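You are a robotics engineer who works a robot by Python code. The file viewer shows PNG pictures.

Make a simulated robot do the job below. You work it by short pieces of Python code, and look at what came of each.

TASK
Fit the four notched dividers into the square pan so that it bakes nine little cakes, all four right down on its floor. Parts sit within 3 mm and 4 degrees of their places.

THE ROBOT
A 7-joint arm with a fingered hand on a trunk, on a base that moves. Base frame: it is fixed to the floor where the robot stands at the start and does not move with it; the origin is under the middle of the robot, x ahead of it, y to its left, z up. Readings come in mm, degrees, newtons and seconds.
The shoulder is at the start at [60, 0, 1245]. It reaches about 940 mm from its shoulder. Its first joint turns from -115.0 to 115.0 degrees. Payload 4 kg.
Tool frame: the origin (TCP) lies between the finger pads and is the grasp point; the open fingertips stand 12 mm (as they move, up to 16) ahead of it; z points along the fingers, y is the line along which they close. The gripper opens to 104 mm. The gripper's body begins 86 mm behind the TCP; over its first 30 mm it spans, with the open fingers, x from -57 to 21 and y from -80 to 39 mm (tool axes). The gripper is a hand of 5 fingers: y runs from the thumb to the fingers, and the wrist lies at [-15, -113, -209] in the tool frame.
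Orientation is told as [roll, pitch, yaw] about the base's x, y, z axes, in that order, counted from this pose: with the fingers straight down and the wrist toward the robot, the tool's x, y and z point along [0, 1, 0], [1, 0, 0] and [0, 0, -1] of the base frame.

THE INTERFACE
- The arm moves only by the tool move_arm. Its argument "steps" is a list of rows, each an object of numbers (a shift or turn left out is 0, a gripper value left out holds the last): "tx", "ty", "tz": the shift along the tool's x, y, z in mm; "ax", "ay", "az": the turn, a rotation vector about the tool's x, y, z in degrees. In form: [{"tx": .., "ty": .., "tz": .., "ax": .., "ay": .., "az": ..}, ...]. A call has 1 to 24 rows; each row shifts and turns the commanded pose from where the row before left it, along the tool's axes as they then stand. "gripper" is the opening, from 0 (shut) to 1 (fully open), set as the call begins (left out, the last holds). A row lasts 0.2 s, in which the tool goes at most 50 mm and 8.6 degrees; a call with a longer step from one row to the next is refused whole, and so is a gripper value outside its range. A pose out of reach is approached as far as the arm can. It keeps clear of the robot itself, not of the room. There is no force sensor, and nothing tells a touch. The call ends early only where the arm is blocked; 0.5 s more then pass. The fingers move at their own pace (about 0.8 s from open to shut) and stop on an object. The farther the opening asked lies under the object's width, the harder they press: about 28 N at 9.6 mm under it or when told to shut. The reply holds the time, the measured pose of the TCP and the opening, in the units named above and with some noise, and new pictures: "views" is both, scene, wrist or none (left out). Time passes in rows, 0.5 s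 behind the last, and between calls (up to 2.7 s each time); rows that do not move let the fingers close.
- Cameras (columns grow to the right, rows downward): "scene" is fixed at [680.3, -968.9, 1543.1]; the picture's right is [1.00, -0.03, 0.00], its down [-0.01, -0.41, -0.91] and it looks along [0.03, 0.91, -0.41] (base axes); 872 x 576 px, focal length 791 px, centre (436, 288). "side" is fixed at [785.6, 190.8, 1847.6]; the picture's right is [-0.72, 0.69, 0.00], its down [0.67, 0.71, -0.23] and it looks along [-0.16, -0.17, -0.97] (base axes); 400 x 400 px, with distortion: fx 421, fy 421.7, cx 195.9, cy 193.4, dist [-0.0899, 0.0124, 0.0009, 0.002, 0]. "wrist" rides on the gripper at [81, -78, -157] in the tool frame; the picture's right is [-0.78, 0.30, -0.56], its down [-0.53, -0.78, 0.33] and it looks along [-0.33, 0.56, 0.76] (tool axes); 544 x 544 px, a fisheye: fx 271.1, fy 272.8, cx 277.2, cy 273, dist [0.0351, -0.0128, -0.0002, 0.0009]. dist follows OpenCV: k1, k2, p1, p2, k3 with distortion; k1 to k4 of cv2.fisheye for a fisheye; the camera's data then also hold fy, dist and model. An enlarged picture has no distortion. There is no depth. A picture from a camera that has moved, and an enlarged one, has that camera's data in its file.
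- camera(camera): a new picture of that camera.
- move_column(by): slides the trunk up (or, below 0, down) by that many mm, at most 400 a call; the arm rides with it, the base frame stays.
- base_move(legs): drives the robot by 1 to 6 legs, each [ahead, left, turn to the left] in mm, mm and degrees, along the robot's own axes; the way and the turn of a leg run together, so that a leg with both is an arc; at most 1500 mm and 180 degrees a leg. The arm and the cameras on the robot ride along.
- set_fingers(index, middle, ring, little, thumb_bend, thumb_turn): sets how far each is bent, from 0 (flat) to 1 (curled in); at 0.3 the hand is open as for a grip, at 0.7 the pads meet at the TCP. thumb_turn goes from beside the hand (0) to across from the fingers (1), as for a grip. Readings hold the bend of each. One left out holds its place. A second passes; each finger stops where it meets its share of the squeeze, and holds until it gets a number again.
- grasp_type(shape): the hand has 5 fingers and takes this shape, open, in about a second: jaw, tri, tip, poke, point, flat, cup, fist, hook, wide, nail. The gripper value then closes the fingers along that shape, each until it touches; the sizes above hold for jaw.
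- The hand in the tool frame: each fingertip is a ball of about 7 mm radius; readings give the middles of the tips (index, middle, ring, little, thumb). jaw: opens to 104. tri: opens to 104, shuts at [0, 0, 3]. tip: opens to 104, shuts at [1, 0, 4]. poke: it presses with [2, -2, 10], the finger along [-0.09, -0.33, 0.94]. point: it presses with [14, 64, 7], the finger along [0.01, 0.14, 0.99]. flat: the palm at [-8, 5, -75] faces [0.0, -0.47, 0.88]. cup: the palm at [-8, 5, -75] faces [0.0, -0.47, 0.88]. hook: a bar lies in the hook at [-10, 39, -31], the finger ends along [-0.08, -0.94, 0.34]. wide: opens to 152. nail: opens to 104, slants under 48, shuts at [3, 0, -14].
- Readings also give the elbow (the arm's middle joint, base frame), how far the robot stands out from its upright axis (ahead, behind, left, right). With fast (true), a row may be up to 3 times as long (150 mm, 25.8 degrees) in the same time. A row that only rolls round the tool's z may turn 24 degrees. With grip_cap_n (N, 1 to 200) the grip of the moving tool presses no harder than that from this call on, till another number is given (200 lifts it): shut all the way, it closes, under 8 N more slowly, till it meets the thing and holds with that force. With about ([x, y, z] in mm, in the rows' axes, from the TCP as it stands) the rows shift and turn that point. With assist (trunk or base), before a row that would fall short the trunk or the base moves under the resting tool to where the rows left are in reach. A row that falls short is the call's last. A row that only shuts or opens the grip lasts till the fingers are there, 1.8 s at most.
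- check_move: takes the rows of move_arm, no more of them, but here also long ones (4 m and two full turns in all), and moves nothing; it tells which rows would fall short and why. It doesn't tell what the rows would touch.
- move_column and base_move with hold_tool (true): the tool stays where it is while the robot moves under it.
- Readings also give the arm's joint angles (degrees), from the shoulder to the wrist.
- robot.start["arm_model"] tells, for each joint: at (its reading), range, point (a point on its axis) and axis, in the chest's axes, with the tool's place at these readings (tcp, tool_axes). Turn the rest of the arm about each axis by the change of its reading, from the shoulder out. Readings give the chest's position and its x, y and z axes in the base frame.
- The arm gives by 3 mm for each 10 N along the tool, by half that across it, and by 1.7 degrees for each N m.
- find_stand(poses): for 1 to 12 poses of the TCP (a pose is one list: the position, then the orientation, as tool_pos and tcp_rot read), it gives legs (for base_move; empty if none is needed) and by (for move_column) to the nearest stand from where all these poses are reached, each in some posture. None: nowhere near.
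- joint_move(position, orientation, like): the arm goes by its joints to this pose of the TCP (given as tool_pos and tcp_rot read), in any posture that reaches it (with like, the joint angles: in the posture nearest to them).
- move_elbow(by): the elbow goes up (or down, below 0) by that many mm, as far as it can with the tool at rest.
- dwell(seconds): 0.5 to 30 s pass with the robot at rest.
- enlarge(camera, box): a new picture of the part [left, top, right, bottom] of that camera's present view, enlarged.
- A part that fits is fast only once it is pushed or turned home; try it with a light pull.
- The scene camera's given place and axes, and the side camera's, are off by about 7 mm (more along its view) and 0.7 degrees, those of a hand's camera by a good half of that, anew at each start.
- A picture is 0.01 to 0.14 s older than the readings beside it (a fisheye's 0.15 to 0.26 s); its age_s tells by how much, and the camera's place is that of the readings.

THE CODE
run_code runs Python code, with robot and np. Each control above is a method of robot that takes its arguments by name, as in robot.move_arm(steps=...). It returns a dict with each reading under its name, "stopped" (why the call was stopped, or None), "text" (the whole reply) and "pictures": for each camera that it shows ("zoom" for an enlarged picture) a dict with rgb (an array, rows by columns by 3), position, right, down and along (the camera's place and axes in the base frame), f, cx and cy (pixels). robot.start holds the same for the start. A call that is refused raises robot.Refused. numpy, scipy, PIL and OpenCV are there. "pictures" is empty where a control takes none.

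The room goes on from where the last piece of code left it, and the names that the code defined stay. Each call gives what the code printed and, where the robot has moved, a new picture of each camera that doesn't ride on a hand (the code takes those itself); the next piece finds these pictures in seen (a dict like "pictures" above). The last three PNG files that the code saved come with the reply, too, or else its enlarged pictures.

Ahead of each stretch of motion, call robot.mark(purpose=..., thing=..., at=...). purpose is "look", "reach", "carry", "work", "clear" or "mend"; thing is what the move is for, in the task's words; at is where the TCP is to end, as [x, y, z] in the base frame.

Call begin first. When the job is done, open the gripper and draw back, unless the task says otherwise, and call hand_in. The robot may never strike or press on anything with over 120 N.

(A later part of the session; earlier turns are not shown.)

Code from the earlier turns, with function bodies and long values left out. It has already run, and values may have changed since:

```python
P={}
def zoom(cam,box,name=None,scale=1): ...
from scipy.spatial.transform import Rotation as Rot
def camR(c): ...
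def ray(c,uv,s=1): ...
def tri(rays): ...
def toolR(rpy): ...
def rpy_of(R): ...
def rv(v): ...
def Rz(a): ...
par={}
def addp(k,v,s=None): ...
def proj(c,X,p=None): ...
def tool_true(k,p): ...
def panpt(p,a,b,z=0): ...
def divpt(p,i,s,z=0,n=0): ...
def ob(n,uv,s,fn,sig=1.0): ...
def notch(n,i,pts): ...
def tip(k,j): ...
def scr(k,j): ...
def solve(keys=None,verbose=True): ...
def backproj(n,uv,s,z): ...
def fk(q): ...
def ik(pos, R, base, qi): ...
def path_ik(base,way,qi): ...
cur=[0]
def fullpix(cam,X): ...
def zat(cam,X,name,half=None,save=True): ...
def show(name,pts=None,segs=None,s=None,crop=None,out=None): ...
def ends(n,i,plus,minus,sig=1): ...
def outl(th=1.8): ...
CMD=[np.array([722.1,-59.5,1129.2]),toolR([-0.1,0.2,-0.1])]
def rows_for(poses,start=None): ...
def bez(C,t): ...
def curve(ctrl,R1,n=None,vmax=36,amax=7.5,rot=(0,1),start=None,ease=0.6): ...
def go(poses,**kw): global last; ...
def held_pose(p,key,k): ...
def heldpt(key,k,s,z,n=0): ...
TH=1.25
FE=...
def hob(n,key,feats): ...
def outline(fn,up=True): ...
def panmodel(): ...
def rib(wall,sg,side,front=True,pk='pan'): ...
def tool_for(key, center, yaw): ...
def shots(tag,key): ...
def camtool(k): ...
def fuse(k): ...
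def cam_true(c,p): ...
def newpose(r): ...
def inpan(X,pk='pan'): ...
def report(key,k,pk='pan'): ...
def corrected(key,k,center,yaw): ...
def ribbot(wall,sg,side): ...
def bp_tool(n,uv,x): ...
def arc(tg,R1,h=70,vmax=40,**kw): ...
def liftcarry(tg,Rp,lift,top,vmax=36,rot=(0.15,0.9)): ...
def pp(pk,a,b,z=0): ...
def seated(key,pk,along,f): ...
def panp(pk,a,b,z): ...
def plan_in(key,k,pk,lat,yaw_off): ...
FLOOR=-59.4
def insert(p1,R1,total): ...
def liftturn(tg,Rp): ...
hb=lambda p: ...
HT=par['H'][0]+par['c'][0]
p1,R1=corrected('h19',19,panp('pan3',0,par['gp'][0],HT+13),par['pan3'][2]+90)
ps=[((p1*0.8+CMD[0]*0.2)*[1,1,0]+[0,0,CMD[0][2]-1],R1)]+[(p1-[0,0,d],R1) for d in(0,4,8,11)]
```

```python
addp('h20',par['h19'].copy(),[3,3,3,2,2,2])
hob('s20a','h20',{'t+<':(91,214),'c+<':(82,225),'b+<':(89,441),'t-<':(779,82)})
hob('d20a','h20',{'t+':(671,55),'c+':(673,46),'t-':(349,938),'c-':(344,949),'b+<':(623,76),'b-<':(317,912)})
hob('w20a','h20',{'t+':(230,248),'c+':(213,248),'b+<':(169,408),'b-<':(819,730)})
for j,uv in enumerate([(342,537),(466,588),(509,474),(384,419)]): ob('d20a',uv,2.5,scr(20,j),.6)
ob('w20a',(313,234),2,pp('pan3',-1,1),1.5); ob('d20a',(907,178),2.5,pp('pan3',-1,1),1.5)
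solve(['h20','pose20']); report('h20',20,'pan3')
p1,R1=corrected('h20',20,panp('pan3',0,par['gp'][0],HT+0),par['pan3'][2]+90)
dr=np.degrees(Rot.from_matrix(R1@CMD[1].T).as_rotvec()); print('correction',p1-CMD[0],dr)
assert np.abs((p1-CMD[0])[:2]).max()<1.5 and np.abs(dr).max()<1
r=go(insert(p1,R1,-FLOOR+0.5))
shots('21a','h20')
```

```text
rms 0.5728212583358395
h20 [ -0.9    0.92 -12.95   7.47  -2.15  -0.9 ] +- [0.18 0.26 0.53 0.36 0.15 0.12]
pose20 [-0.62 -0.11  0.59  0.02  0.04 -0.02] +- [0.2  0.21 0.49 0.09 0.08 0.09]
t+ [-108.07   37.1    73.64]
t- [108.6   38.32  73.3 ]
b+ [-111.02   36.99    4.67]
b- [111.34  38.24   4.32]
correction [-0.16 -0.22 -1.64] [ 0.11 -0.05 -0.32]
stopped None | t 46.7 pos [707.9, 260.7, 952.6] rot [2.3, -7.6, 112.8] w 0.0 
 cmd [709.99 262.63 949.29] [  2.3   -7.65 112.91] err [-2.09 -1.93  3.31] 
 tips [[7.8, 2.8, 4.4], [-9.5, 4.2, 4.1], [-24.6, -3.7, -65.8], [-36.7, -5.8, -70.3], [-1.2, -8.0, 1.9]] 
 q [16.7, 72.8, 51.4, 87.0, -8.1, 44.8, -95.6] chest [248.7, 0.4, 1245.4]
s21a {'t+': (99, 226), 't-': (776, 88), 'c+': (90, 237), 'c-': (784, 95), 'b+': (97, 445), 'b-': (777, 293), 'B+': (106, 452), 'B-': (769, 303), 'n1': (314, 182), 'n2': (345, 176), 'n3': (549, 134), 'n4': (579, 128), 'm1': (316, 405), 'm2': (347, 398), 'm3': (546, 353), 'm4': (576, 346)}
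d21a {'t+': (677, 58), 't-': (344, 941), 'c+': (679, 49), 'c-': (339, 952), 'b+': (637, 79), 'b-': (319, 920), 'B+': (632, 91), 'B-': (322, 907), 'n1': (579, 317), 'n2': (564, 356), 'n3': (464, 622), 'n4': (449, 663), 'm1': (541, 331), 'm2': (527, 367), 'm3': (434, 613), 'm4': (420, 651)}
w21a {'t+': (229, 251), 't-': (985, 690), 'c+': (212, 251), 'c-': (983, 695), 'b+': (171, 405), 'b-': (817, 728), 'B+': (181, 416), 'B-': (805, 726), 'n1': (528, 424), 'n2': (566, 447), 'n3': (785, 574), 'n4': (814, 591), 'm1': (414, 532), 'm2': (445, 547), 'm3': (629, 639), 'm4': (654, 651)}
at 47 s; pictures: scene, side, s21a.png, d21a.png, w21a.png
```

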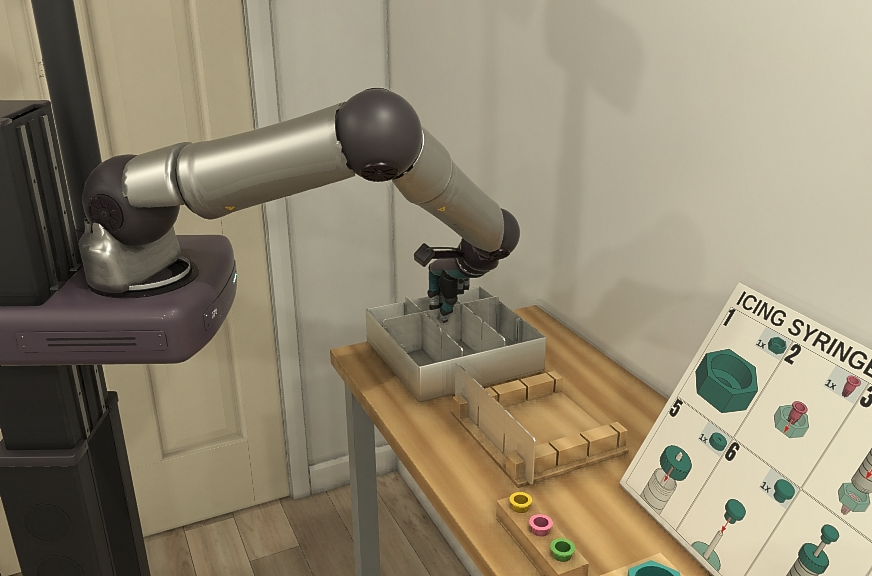

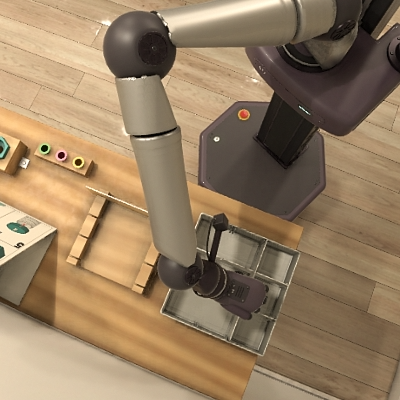

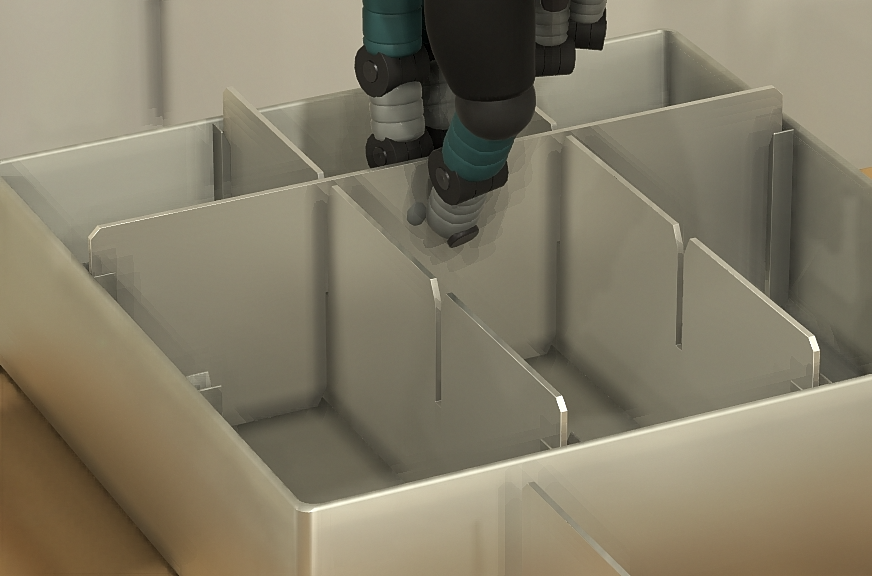

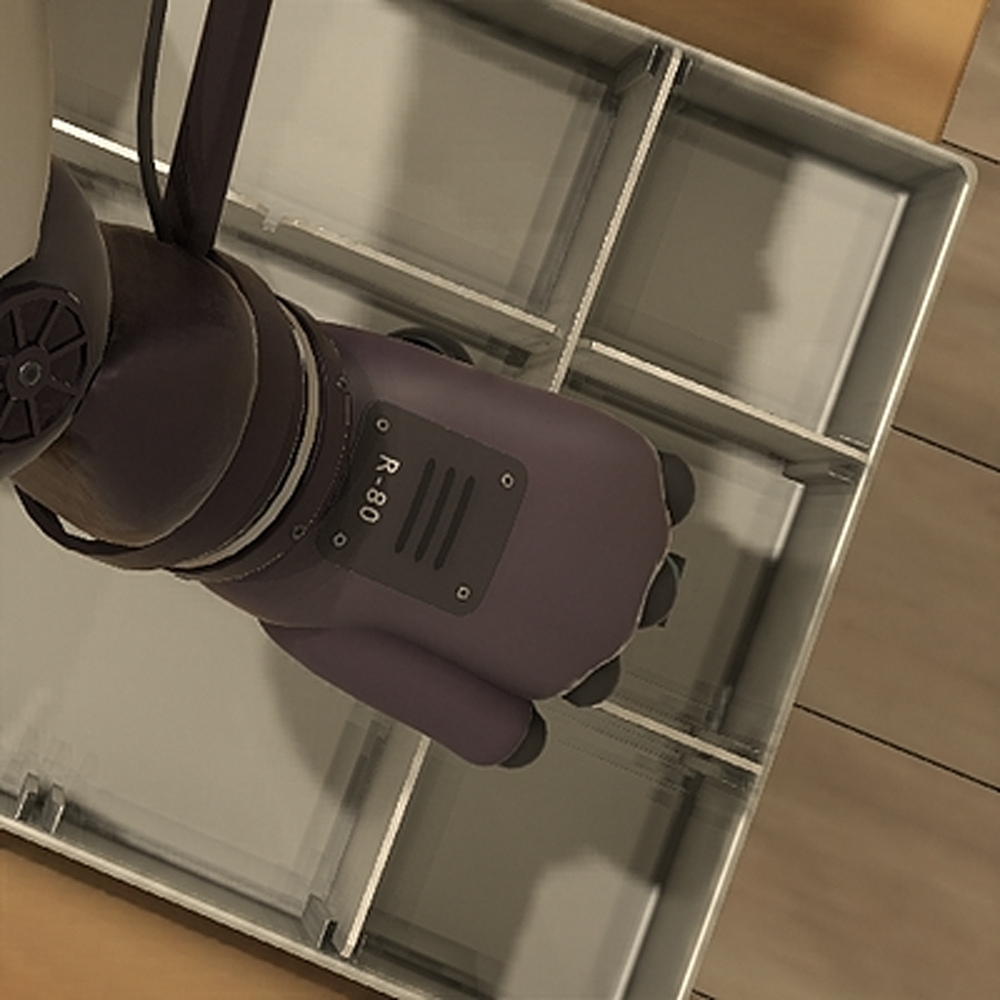

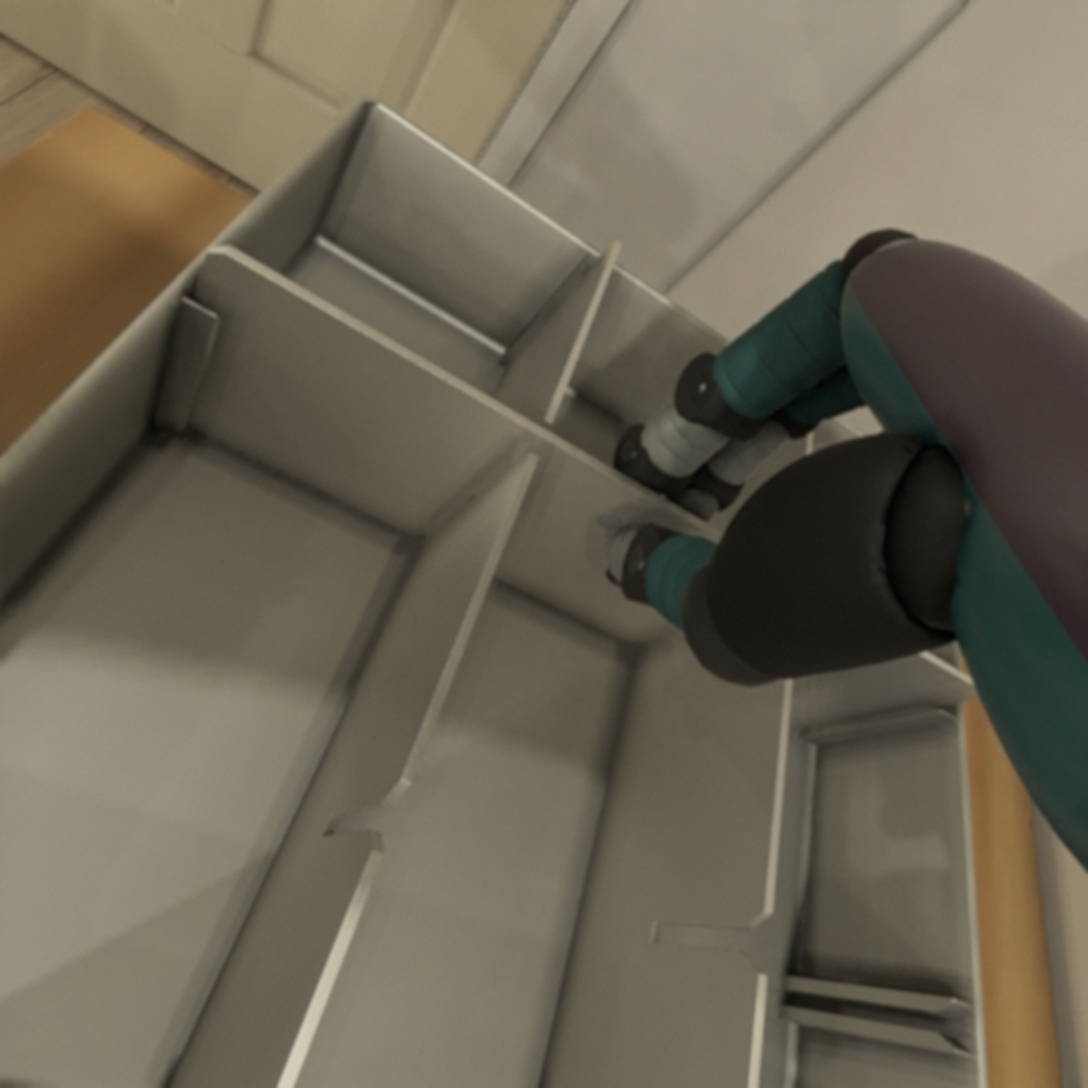

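```python
BIAS=np.array([-1.0,-2.0,2.8])
robot.mark(purpose='clear',thing='first divider with its notches down',at=[float(x) for x in CMD[0]])
r=go([(CMD[0],CMD[1])],gripper=0.16)
tg=divpt(par,1,0,-11.5); print(tg)
robot.mark(purpose='reach',thing='second divider with its notches down',at=[float(x) for x in tg])
Rg=toolR([0,0,par['d1'][2]]); tc=tg-BIAS
p=CMD[0].copy(); R=CMD[1]
up=[(p+[0,0,d],R) for d in(7,20,38)]
a=np.array([p[0],p[1],1022]); b=np.array([tc[0],tc[1],1022])
ps=up+curve([a,a,b,b,tc+[0,0,38]],Rg,start=(up[-1][0],R),vmax=36,amax=8.4,ease=0.35,rot=(0.03,0.97))+[(tc+[0,0,d],Rg) for d in(21,8,0)]
print(len(ps),robot.check_move(steps=rows_for(ps))['text'])
r=go(ps)
k=cur[0]; T=[tip(k,j)(par) for j in range(5)]
zat('scene',[panpt(par,a,b,15) for a in(-115,115) for b in(-115,115)],'s23p'); zat('side',[panpt(par,a,b) for a in(-115,115) for b in(-115,115)],'d23p'); zat('wrist',[divpt(par,1,110),divpt(par,1,-110),divpt(par,1,110,-68),T[0],T[4]],'w23r')
print((proj(P['w23r'],[divpt(par,i,s*108) for s in(1,-1) for i in (1,)])+.5)*2-.5)
```

```text
stopped None | t 47.9 pos [708.7, 260.6, 950.0] rot [2.3, -7.4, 112.9] w 17.0 
 cmd [709.99 262.63 949.29] [  2.3   -7.65 112.91] err [-1.29 -2.03  0.71] 
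 tips [[8.2, 14.7, 4.4], [-7.7, 16.9, 3.2], [-24.9, -6.9, -57.6], [-36.8, -8.3, -65.4], [-0.3, -16.8, 3.9]] 
 q [16.7, 73.0, 51.3, 87.0, -8.2, 44.8, -95.7] chest [248.8, 0.4, 1245.3]
[769.87 -39.27 957.36]
20 every row is in reach
fingertips at the last pose, as now bent (base frame): [[780.0, -26.0, 952.0], [787.0, -40.0, 952.0], [773.0, -65.0, 1014.0], [777.0, -76.0, 1021.0], [755.0, -46.0, 953.0]]
stopped None | t 52.4 pos [769.8, -37.9, 955.9] rot [0.3, 0.0, 24.0] w 16.8 
 cmd [770.87 -37.27 954.56] [ 0.    0.   24.05] err [-1.07 -0.63  1.34] 
 tips [[8.2, 14.7, 4.4], [-7.7, 16.9, 3.2], [-24.7, -6.4, -54.9], [-37.4, -8.4, -62.2], [-0.3, -16.8, 3.9]] 
 q [46.7, 53.8, 38.0, 113.0, 11.0, -4.8, -63.8] chest [246.3, -0.4, 1245.4]
[[192.76 259.49]
 [996.77 761.47]]
at 52 s; pictures: scene, side, s23p.png, d23p.png, w23r.png
```

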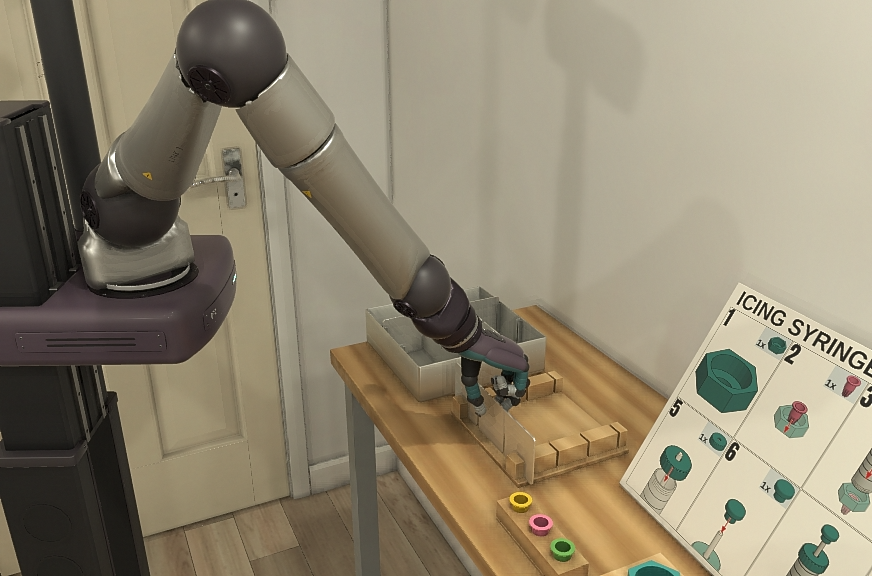

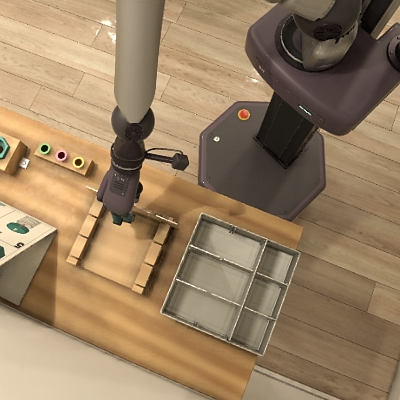

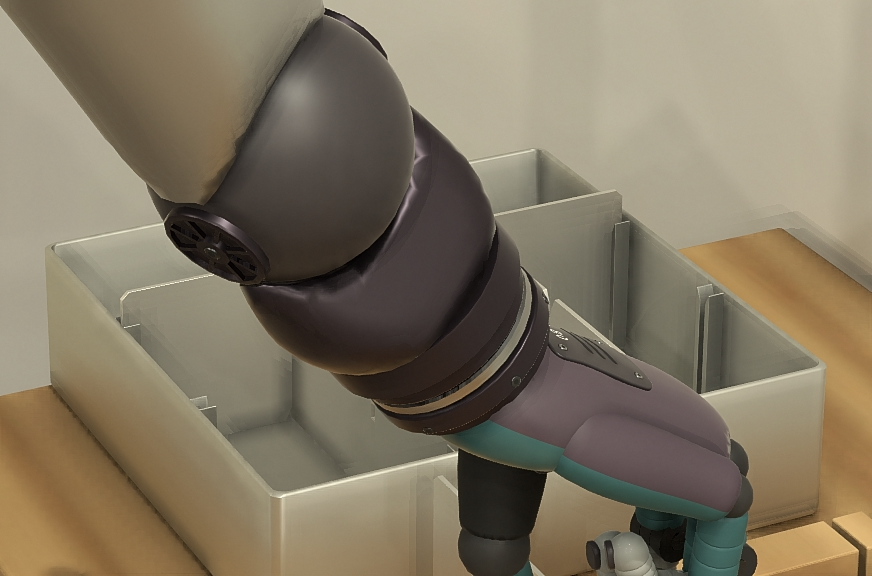

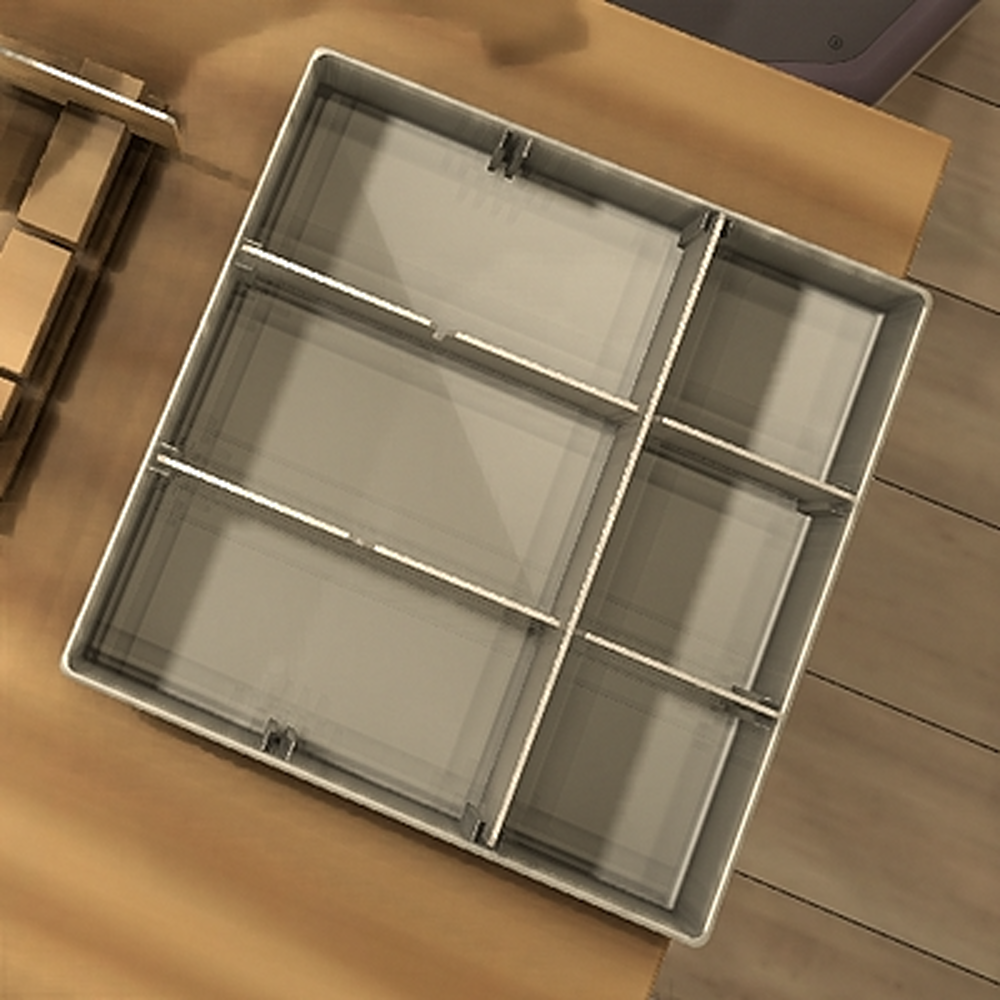

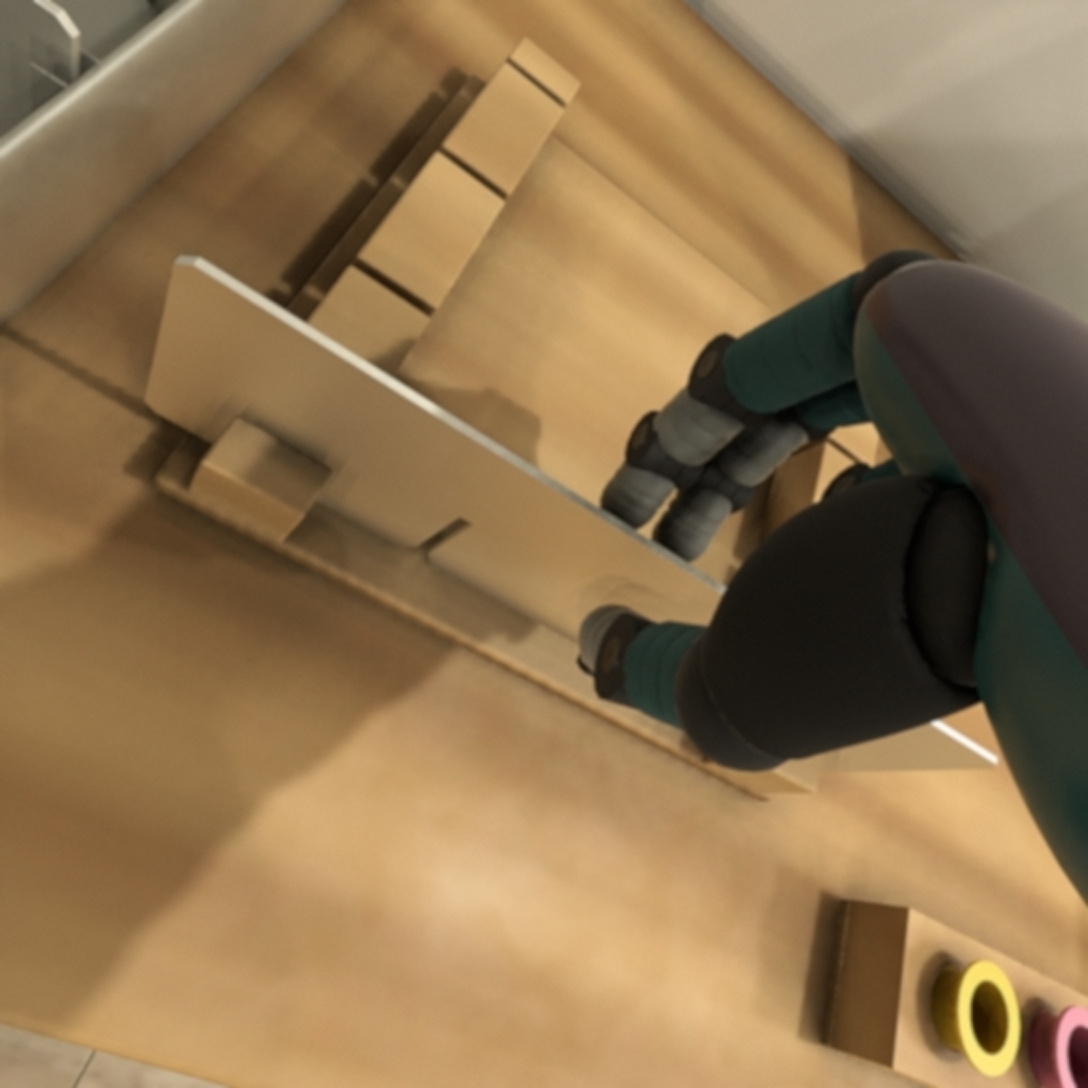

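```python
ends('w23r',1,(195,261),(995,759)); solve(['pose23'])
t,R=tool_true(23,par); hd=R.T@(divpt(par,1,0)-t); print('d1 in hand',hd)
r=go([(CMD[0],CMD[1])],gripper=0.0)
addp('g1',[hd[0],0.3,hd[2]-0.5,3.5,-0.8,-0.6])
tp,Rp=tool_for('g1',panp('pan3',0,-par['gp'][0],HT+13+13),par['pan3'][2]+90)
BIAS=np.array([-1.6,-1.0,2.2]); tg=tp-BIAS
robot.mark(purpose='carry',thing='second divider with its notches down',at=[float(x) for x in tp-[0,0,85]])
ps=liftturn(tg,Rp)
ck=robot.check_move(steps=rows_for(ps))['text']; print(len(ps),ck); assert 'every row is in reach' in ck
r=go(ps)
shots('25a','g1')
```

```text
rms 0.5749593330261601
pose23 [-0.59  0.15  0.66 -0.01 -0.01 -0.03] +- [0.32 0.28 0.44 0.1  0.1  0.09]
d1 in hand [ -0.8    0.35 -12.33]
stopped None | t 53.9 pos [769.1, -38.1, 955.5] rot [0.3, -0.1, 24.0] w 0.7 
 cmd [770.87 -37.27 954.56] [ 0.    0.   24.05] err [-1.77 -0.83  0.94] 
 tips [[5.6, 5.3, 2.5], [-8.0, 6.1, 2.2], [-24.9, -7.2, -57.8], [-36.0, -6.9, -65.2], [-0.2, -5.0, 1.9]] 
 q [46.8, 54.0, 38.0, 113.0, 10.9, -4.9, -63.9] chest [246.5, -0.4, 1245.4]
19 every row is in reach
fingertips at the last pose, as now bent (base frame): [[733.0, 195.0, 1034.0], [745.0, 201.0, 1034.0], [768.0, 192.0, 1094.0], [779.0, 196.0, 1101.0], [742.0, 187.0, 1034.0]]
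stopped None | t 58.3 pos [740.6, 190.4, 1036.4] rot [0.9, -3.5, 113.6] w 0.7 
 cmd [ 741.98  193.62 1035.02] [  0.82  -3.5  113.5 ] err [-1.38 -3.22  1.38] 
 tips [[6.0, 6.7, 3.8], [-10.1, 5.3, 3.1], [-25.5, -3.7, -66.2], [-37.1, -4.1, -71.0], [-0.9, -5.3, 2.2]] 
 q [24.2, 61.4, 53.7, 87.1, -6.7, 56.0, -96.2] chest [247.5, 1.1, 1245.6]
s25a {'t+': (77, 214), 't-': (795, 76), 'c+': (67, 226), 'c-': (804, 84), 'b+': (72, 454), 'b-': (794, 299), 'B+': (82, 461), 'B-': (785, 310), 'n1': (306, 170), 'n2': (339, 164), 'n3': (555, 122), 'n4': (587, 116), 'm1': (306, 413), 'm2': (339, 406), 'm3': (550, 361), 'm4': (581, 354)}
d25a {'t+': (671, 54), 't-': (324, 941), 'c+': (674, 45), 'c-': (319, 952), 'b+': (650, 87), 'b-': (321, 927), 'B+': (645, 99), 'B-': (325, 914), 'n1': (570, 313), 'n2': (554, 353), 'n3': (450, 620), 'n4': (433, 661), 'm1': (551, 338), 'm2': (537, 374), 'm3': (441, 620), 'm4': (426, 658)}
w25a {'t+': (219, 252), 't-': (990, 719), 'c+': (201, 251), 'c-': (988, 724), 'b+': (163, 397), 'b-': (817, 742), 'B+': (174, 407), 'B-': (805, 739), 'n1': (527, 439), 'n2': (566, 463), 'n3': (789, 598), 'n4': (818, 615), 'm1': (411, 532), 'm2': (442, 549), 'm3': (628, 646), 'm4': (653, 660)}
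at 58 s; pictures: scene, side, s25a.png, d25a.png, w25a.png
```

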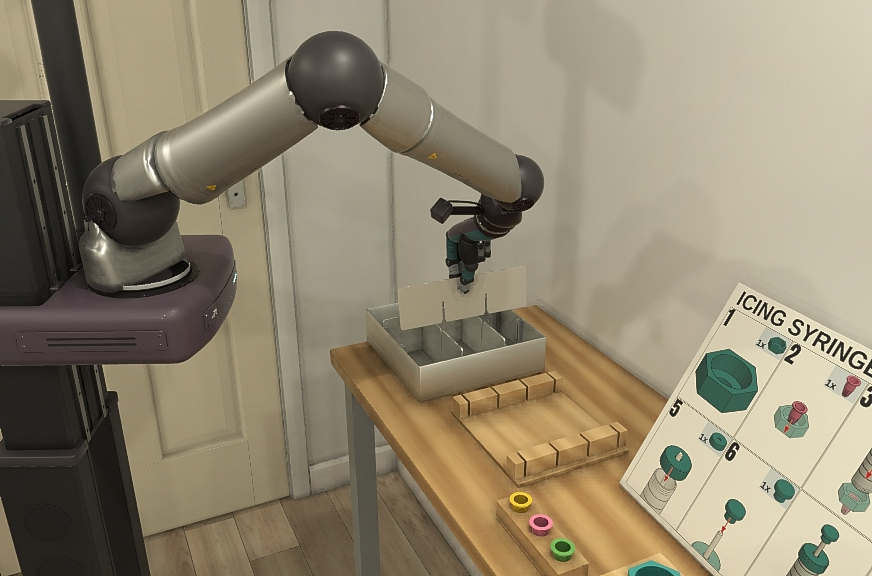

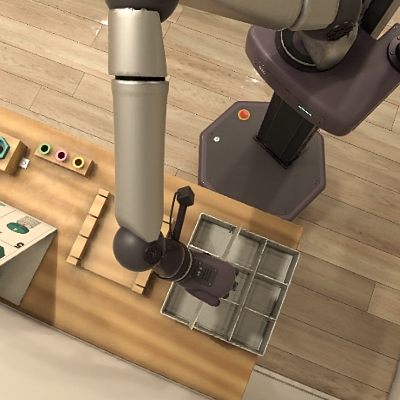

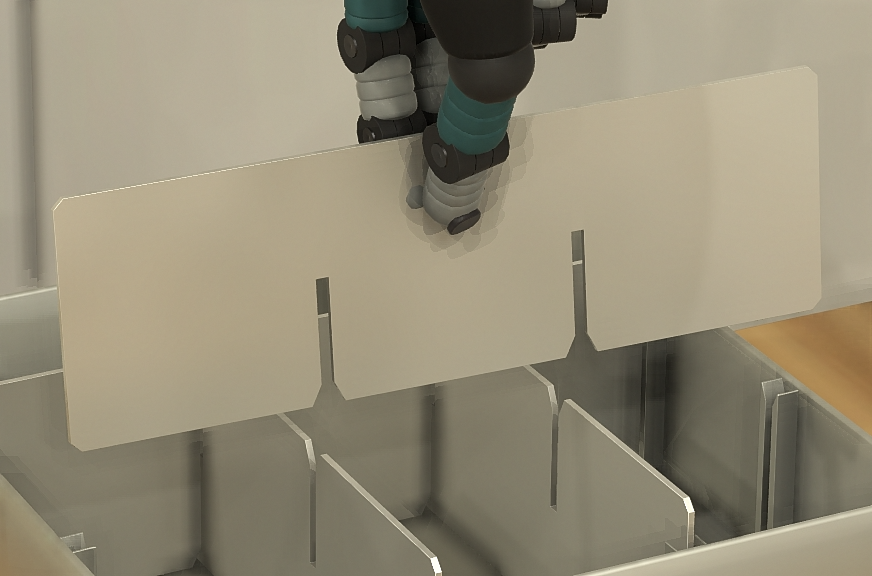

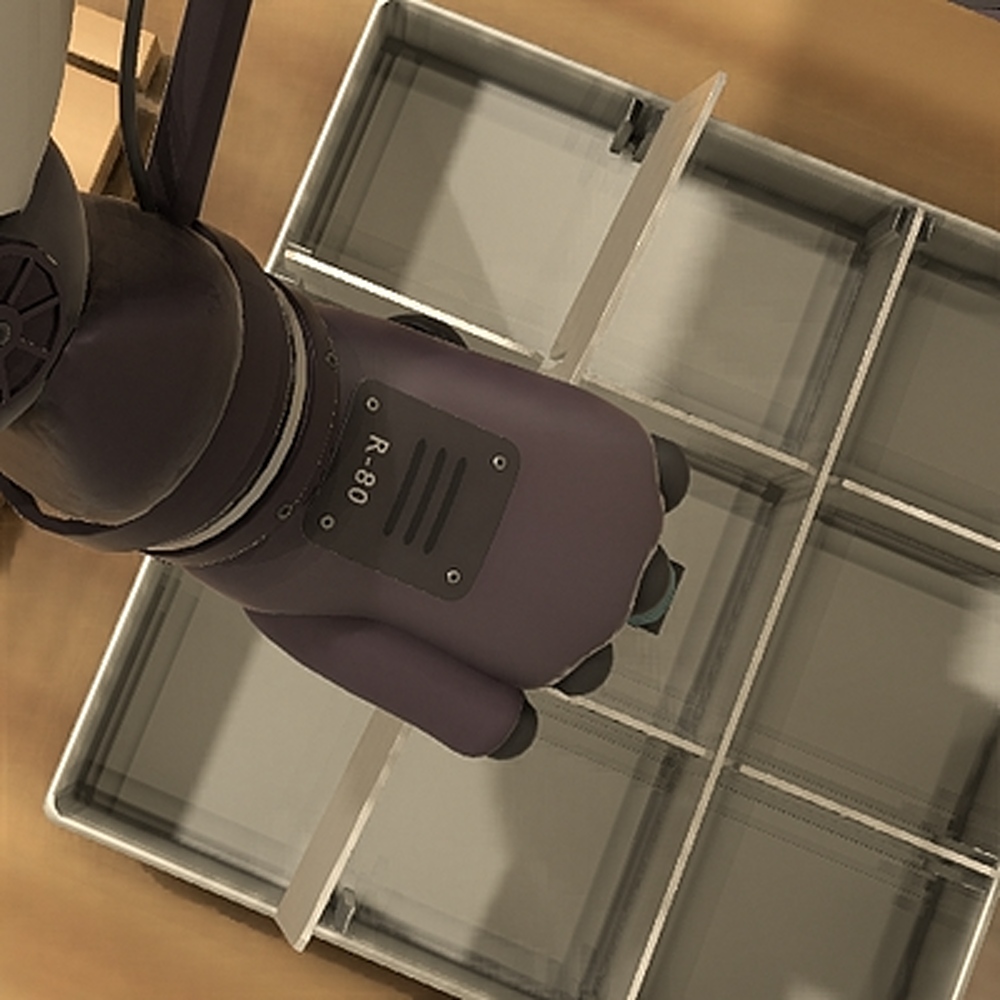

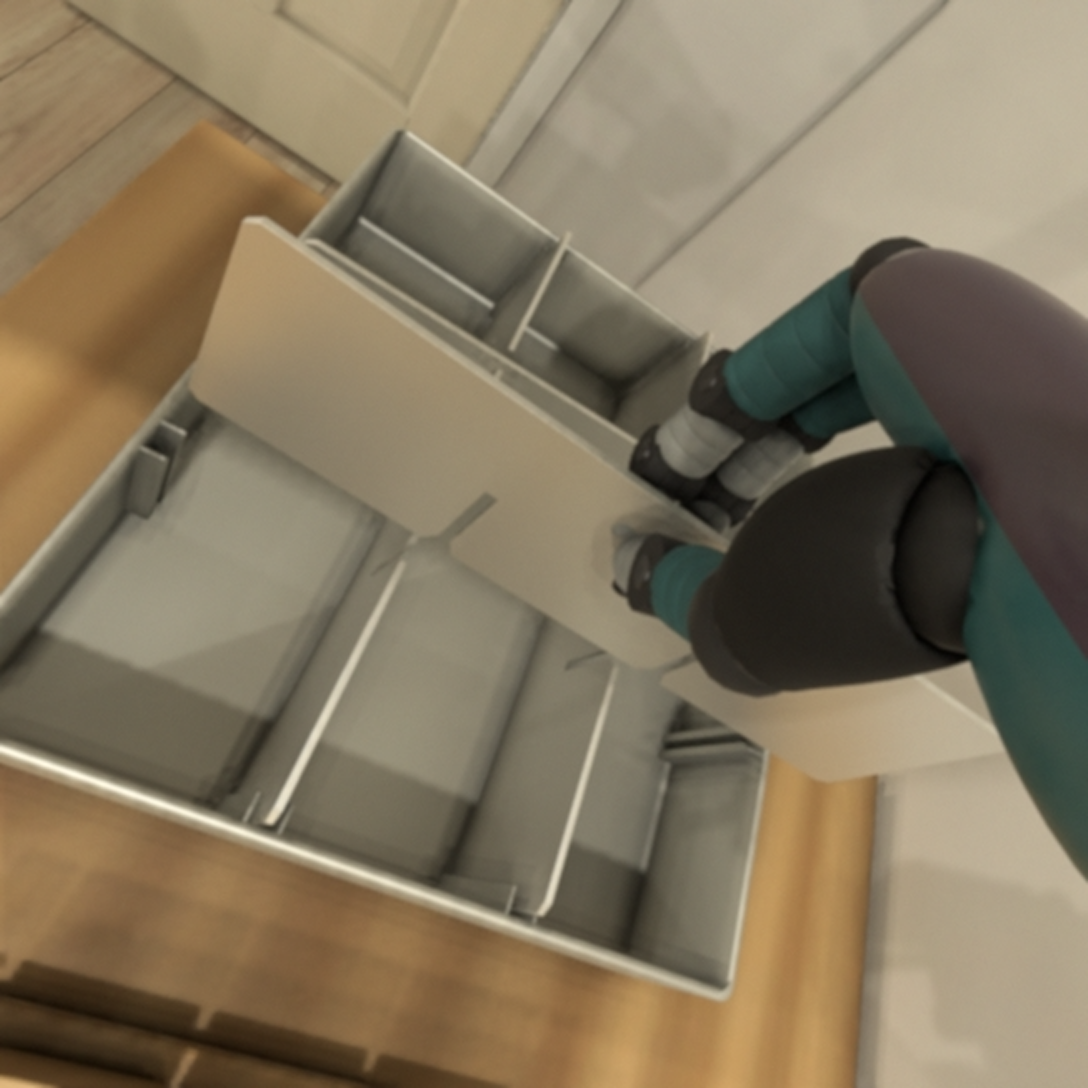

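```python
addp('h25',par['g1'].copy(),[20]*6); del par['g1']
hob('s25a','h25',{'m1<':(312,407),'m2<':(346,400),'m3<':(565,357),'m4<':(598,351),'t+<':(64,199),'c+<':(55,210),'b+<':(71,442),'B+<':(83,451),'t-<':(808,67),'c-<':(818,76),'b-<':(822,301),'B-<':(812,312)})
hob('d25a','h25',{'t+':(719,83),'c+':(722,74),'t-':(305,937),'c-':(301,948),'b+<':(670,107),'b-<':(275,915)})
hob('w25a','h25',{'t+':(263,220),'c+':(245,219),'b+<':(189,386),'b-<':(829,781),'m2<':(447,551)})
for j,uv in enumerate([(327,522),(453,576),(499,461),(372,403)]): ob('d25a',uv,2.5,scr(25,j),.6)
ob('w25a',(404,131),2,pp('pan3',-1,1),1.5); ob('w25a',(728,997),2,pp('pan3',1,-1),1.5); ob('d25a',(47,815),2.5,pp('pan3',1,-1),1.5)
for key,fe in {'e2':{'n4':(403,563),'t-':(274,814),'n1':(513,347)},'e4b':{'n4':(612,677),'t-':(545,905)}}.items():
    for f,uv in fe.items(): ob('w25a',uv,2,seated(key,'pan3','b',f),1.2)
for key,fe in {'e2':{'n3':(309,439),'n4':(325,455),'t-':(436,558)},'e4b':{'n3':(552,385),'n4':(568,400),'t-':(688,498)}}.items():
    for f,uv in fe.items(): ob('s25a',uv,1,seated(key,'pan3','b',f),1.2)
s=solve(verbose=False); outl()
for k in('h25','pan3','e2','e4b','pose25'): print(k,par[k])
report('h25',25,'pan3')
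sg=outline(lambda s,z:heldpt('h25',25,s,z,-TH)(par))
show('w25a',segs=sg); show('d25a',segs=sg)
```

```text
w2r [112.25 236.75] [2.04 1.19]
s5a [198. 224.] [ 0.73 -7.82]
s12a [278.  33.] [ 1.34 -2.71]
w12a [141.25 399.25] [2.86 1.1 ]
w12a [163.25  95.75] [2.23 0.42]
s16p [364. 115.] [ 2.63 -1.98]
s18a [554. 383.] [0.5  2.44]
w25a [223.25 275.25] [0.98 1.81]
w25a [305.75 338.25] [ 2.28 -4.52]
h25 [ -1.91   3.65 -13.95   7.91  -2.     4.06]
pan3 [726.33 226.78  24.17 951.87]
e2 [-38.36  -0.74  13.18   0.05]
e4b [37.39  0.51 12.91 -0.11]
pose25 [-0.31  1.12  0.09  0.05 -0.06  0.04]
t+ [-106.85  -27.16   96.5 ]
t- [109.06 -44.3  100.8 ]
b+ [-108.72  -32.37   27.61]
b- [112.81 -49.96  32.03]
at 58 s; pictures: w25a.png, d25a.png
```

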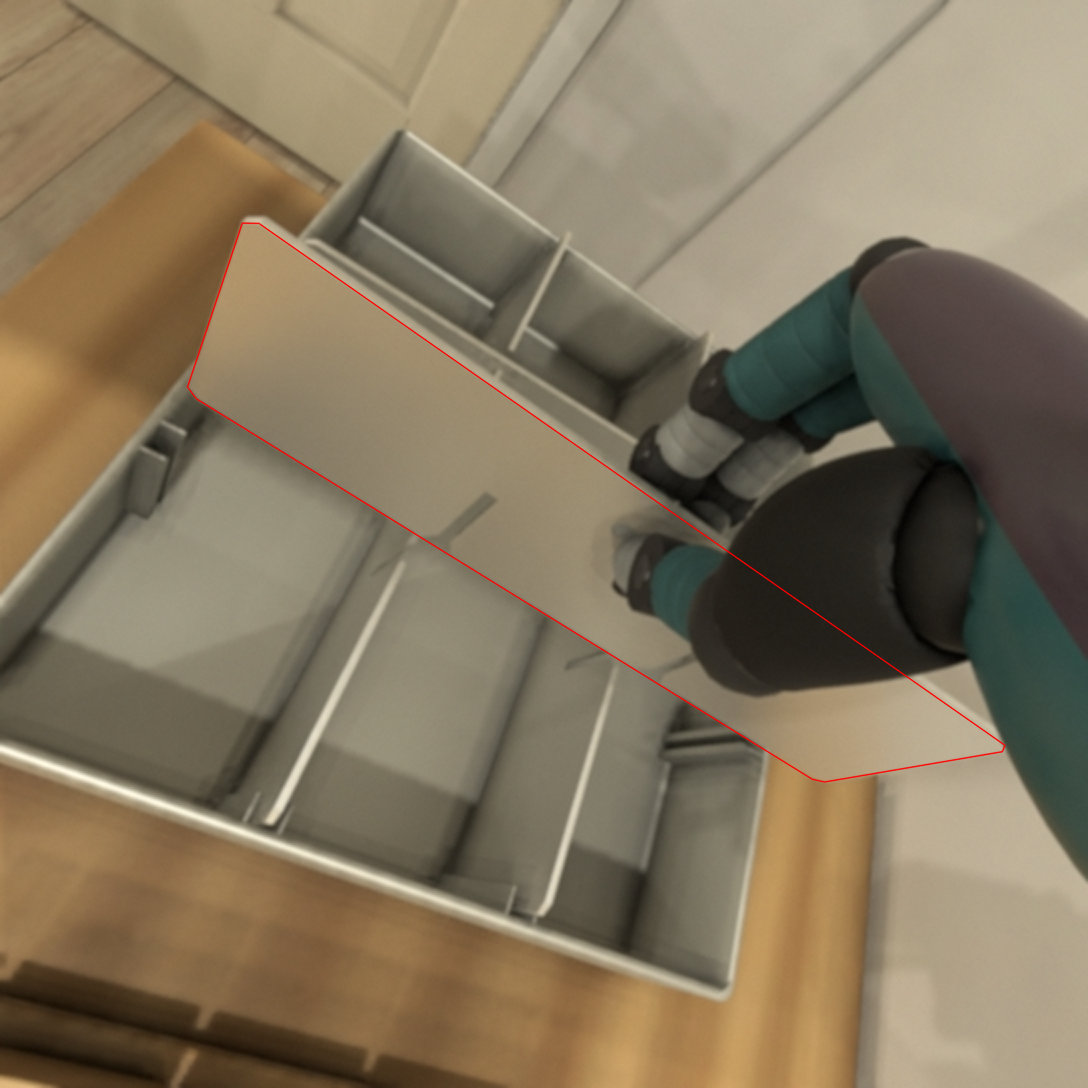

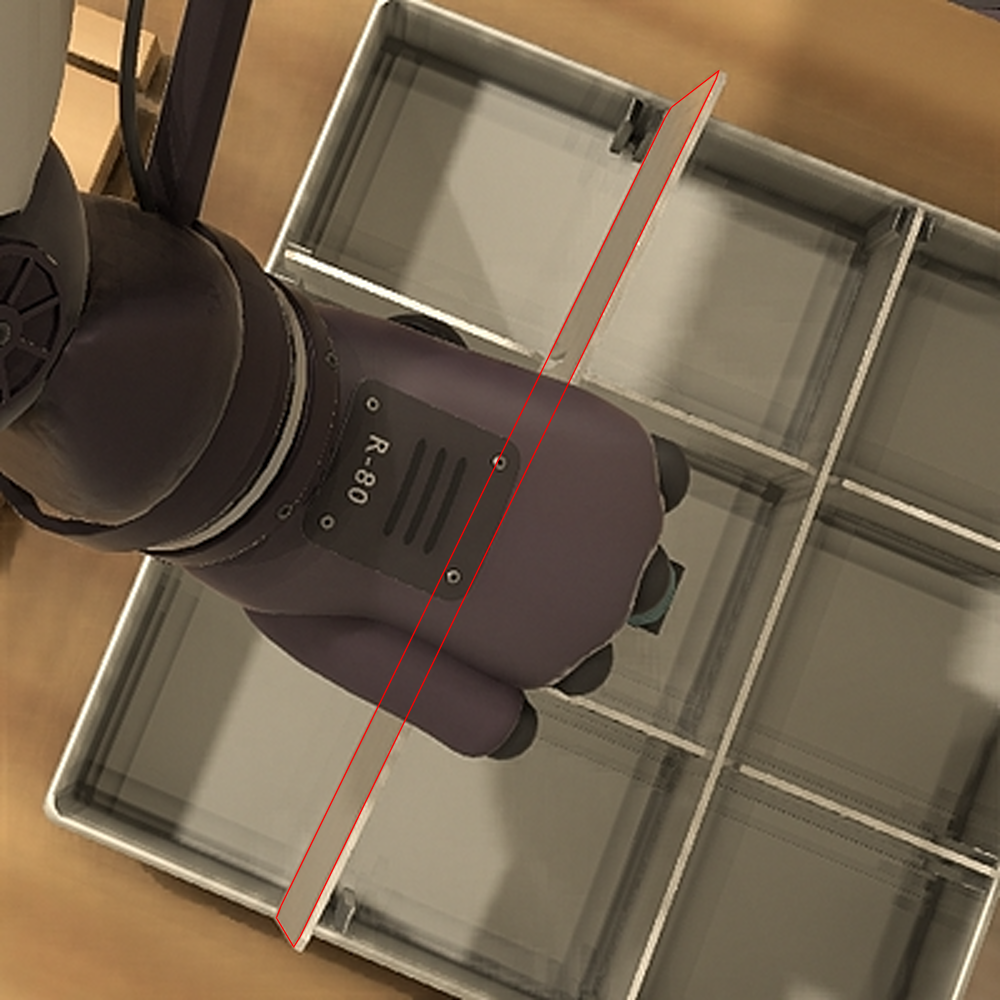

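```python
HT=par['H'][0]+par['c'][0]
p1,R1=corrected('h25',25,panp('pan3',0,-par['gp'][0],HT+16),par['pan3'][2]+90)
print(p1-CMD[0],rpy_of(R1))
r=go(curve([p1],R1,n=4,rot=(0,.8)))
shots('26a','h25')
```

```text
[ -0.95  -1.14 -10.81] [  1.66  -8.   118.  ]
stopped None | t 59.6 pos [739.1, 190.8, 1025.1] rot [1.7, -7.9, 117.8] w 0.7 
 cmd [ 741.02  192.48 1024.21] [  1.66  -8.   118.  ] err [-1.92 -1.68  0.89] 
 tips [[6.0, 6.7, 3.8], [-10.1, 5.3, 3.1], [-25.5, -3.7, -66.2], [-37.1, -4.1, -71.0], [-0.9, -5.3, 2.2]] 
 q [24.4, 66.2, 54.5, 83.3, -6.5, 61.3, -100.9] chest [247.6, 1.0, 1245.6]
s26a {'t+': (77, 213), 't-': (794, 73), 'c+': (68, 225), 'c-': (803, 81), 'b+': (74, 451), 'b-': (794, 295), 'B+': (84, 458), 'B-': (785, 306), 'n1': (305, 169), 'n2': (339, 162), 'n3': (554, 120), 'n4': (586, 114), 'm1': (307, 410), 'm2': (339, 403), 'm3': (550, 357), 'm4': (581, 350)}
d26a {'t+': (674, 56), 't-': (323, 938), 'c+': (677, 47), 'c-': (318, 949), 'b+': (652, 89), 'b-': (319, 925), 'B+': (647, 101), 'B-': (323, 913), 'n1': (571, 314), 'n2': (556, 353), 'n3': (450, 619), 'n4': (434, 659), 'm1': (552, 339), 'm2': (537, 375), 'm3': (440, 619), 'm4': (425, 657)}
w26a {'t+': (235, 214), 't-': (991, 745), 'c+': (218, 214), 'c-': (988, 751), 'b+': (161, 381), 'b-': (808, 783), 'B+': (170, 393), 'B-': (795, 780), 'n1': (521, 415), 'n2': (559, 442), 'n3': (781, 598), 'n4': (811, 619), 'm1': (396, 533), 'm2': (427, 552), 'm3': (612, 667), 'm4': (638, 683)}
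at 60 s; pictures: scene, side, s26a.png, d26a.png, w26a.png
```

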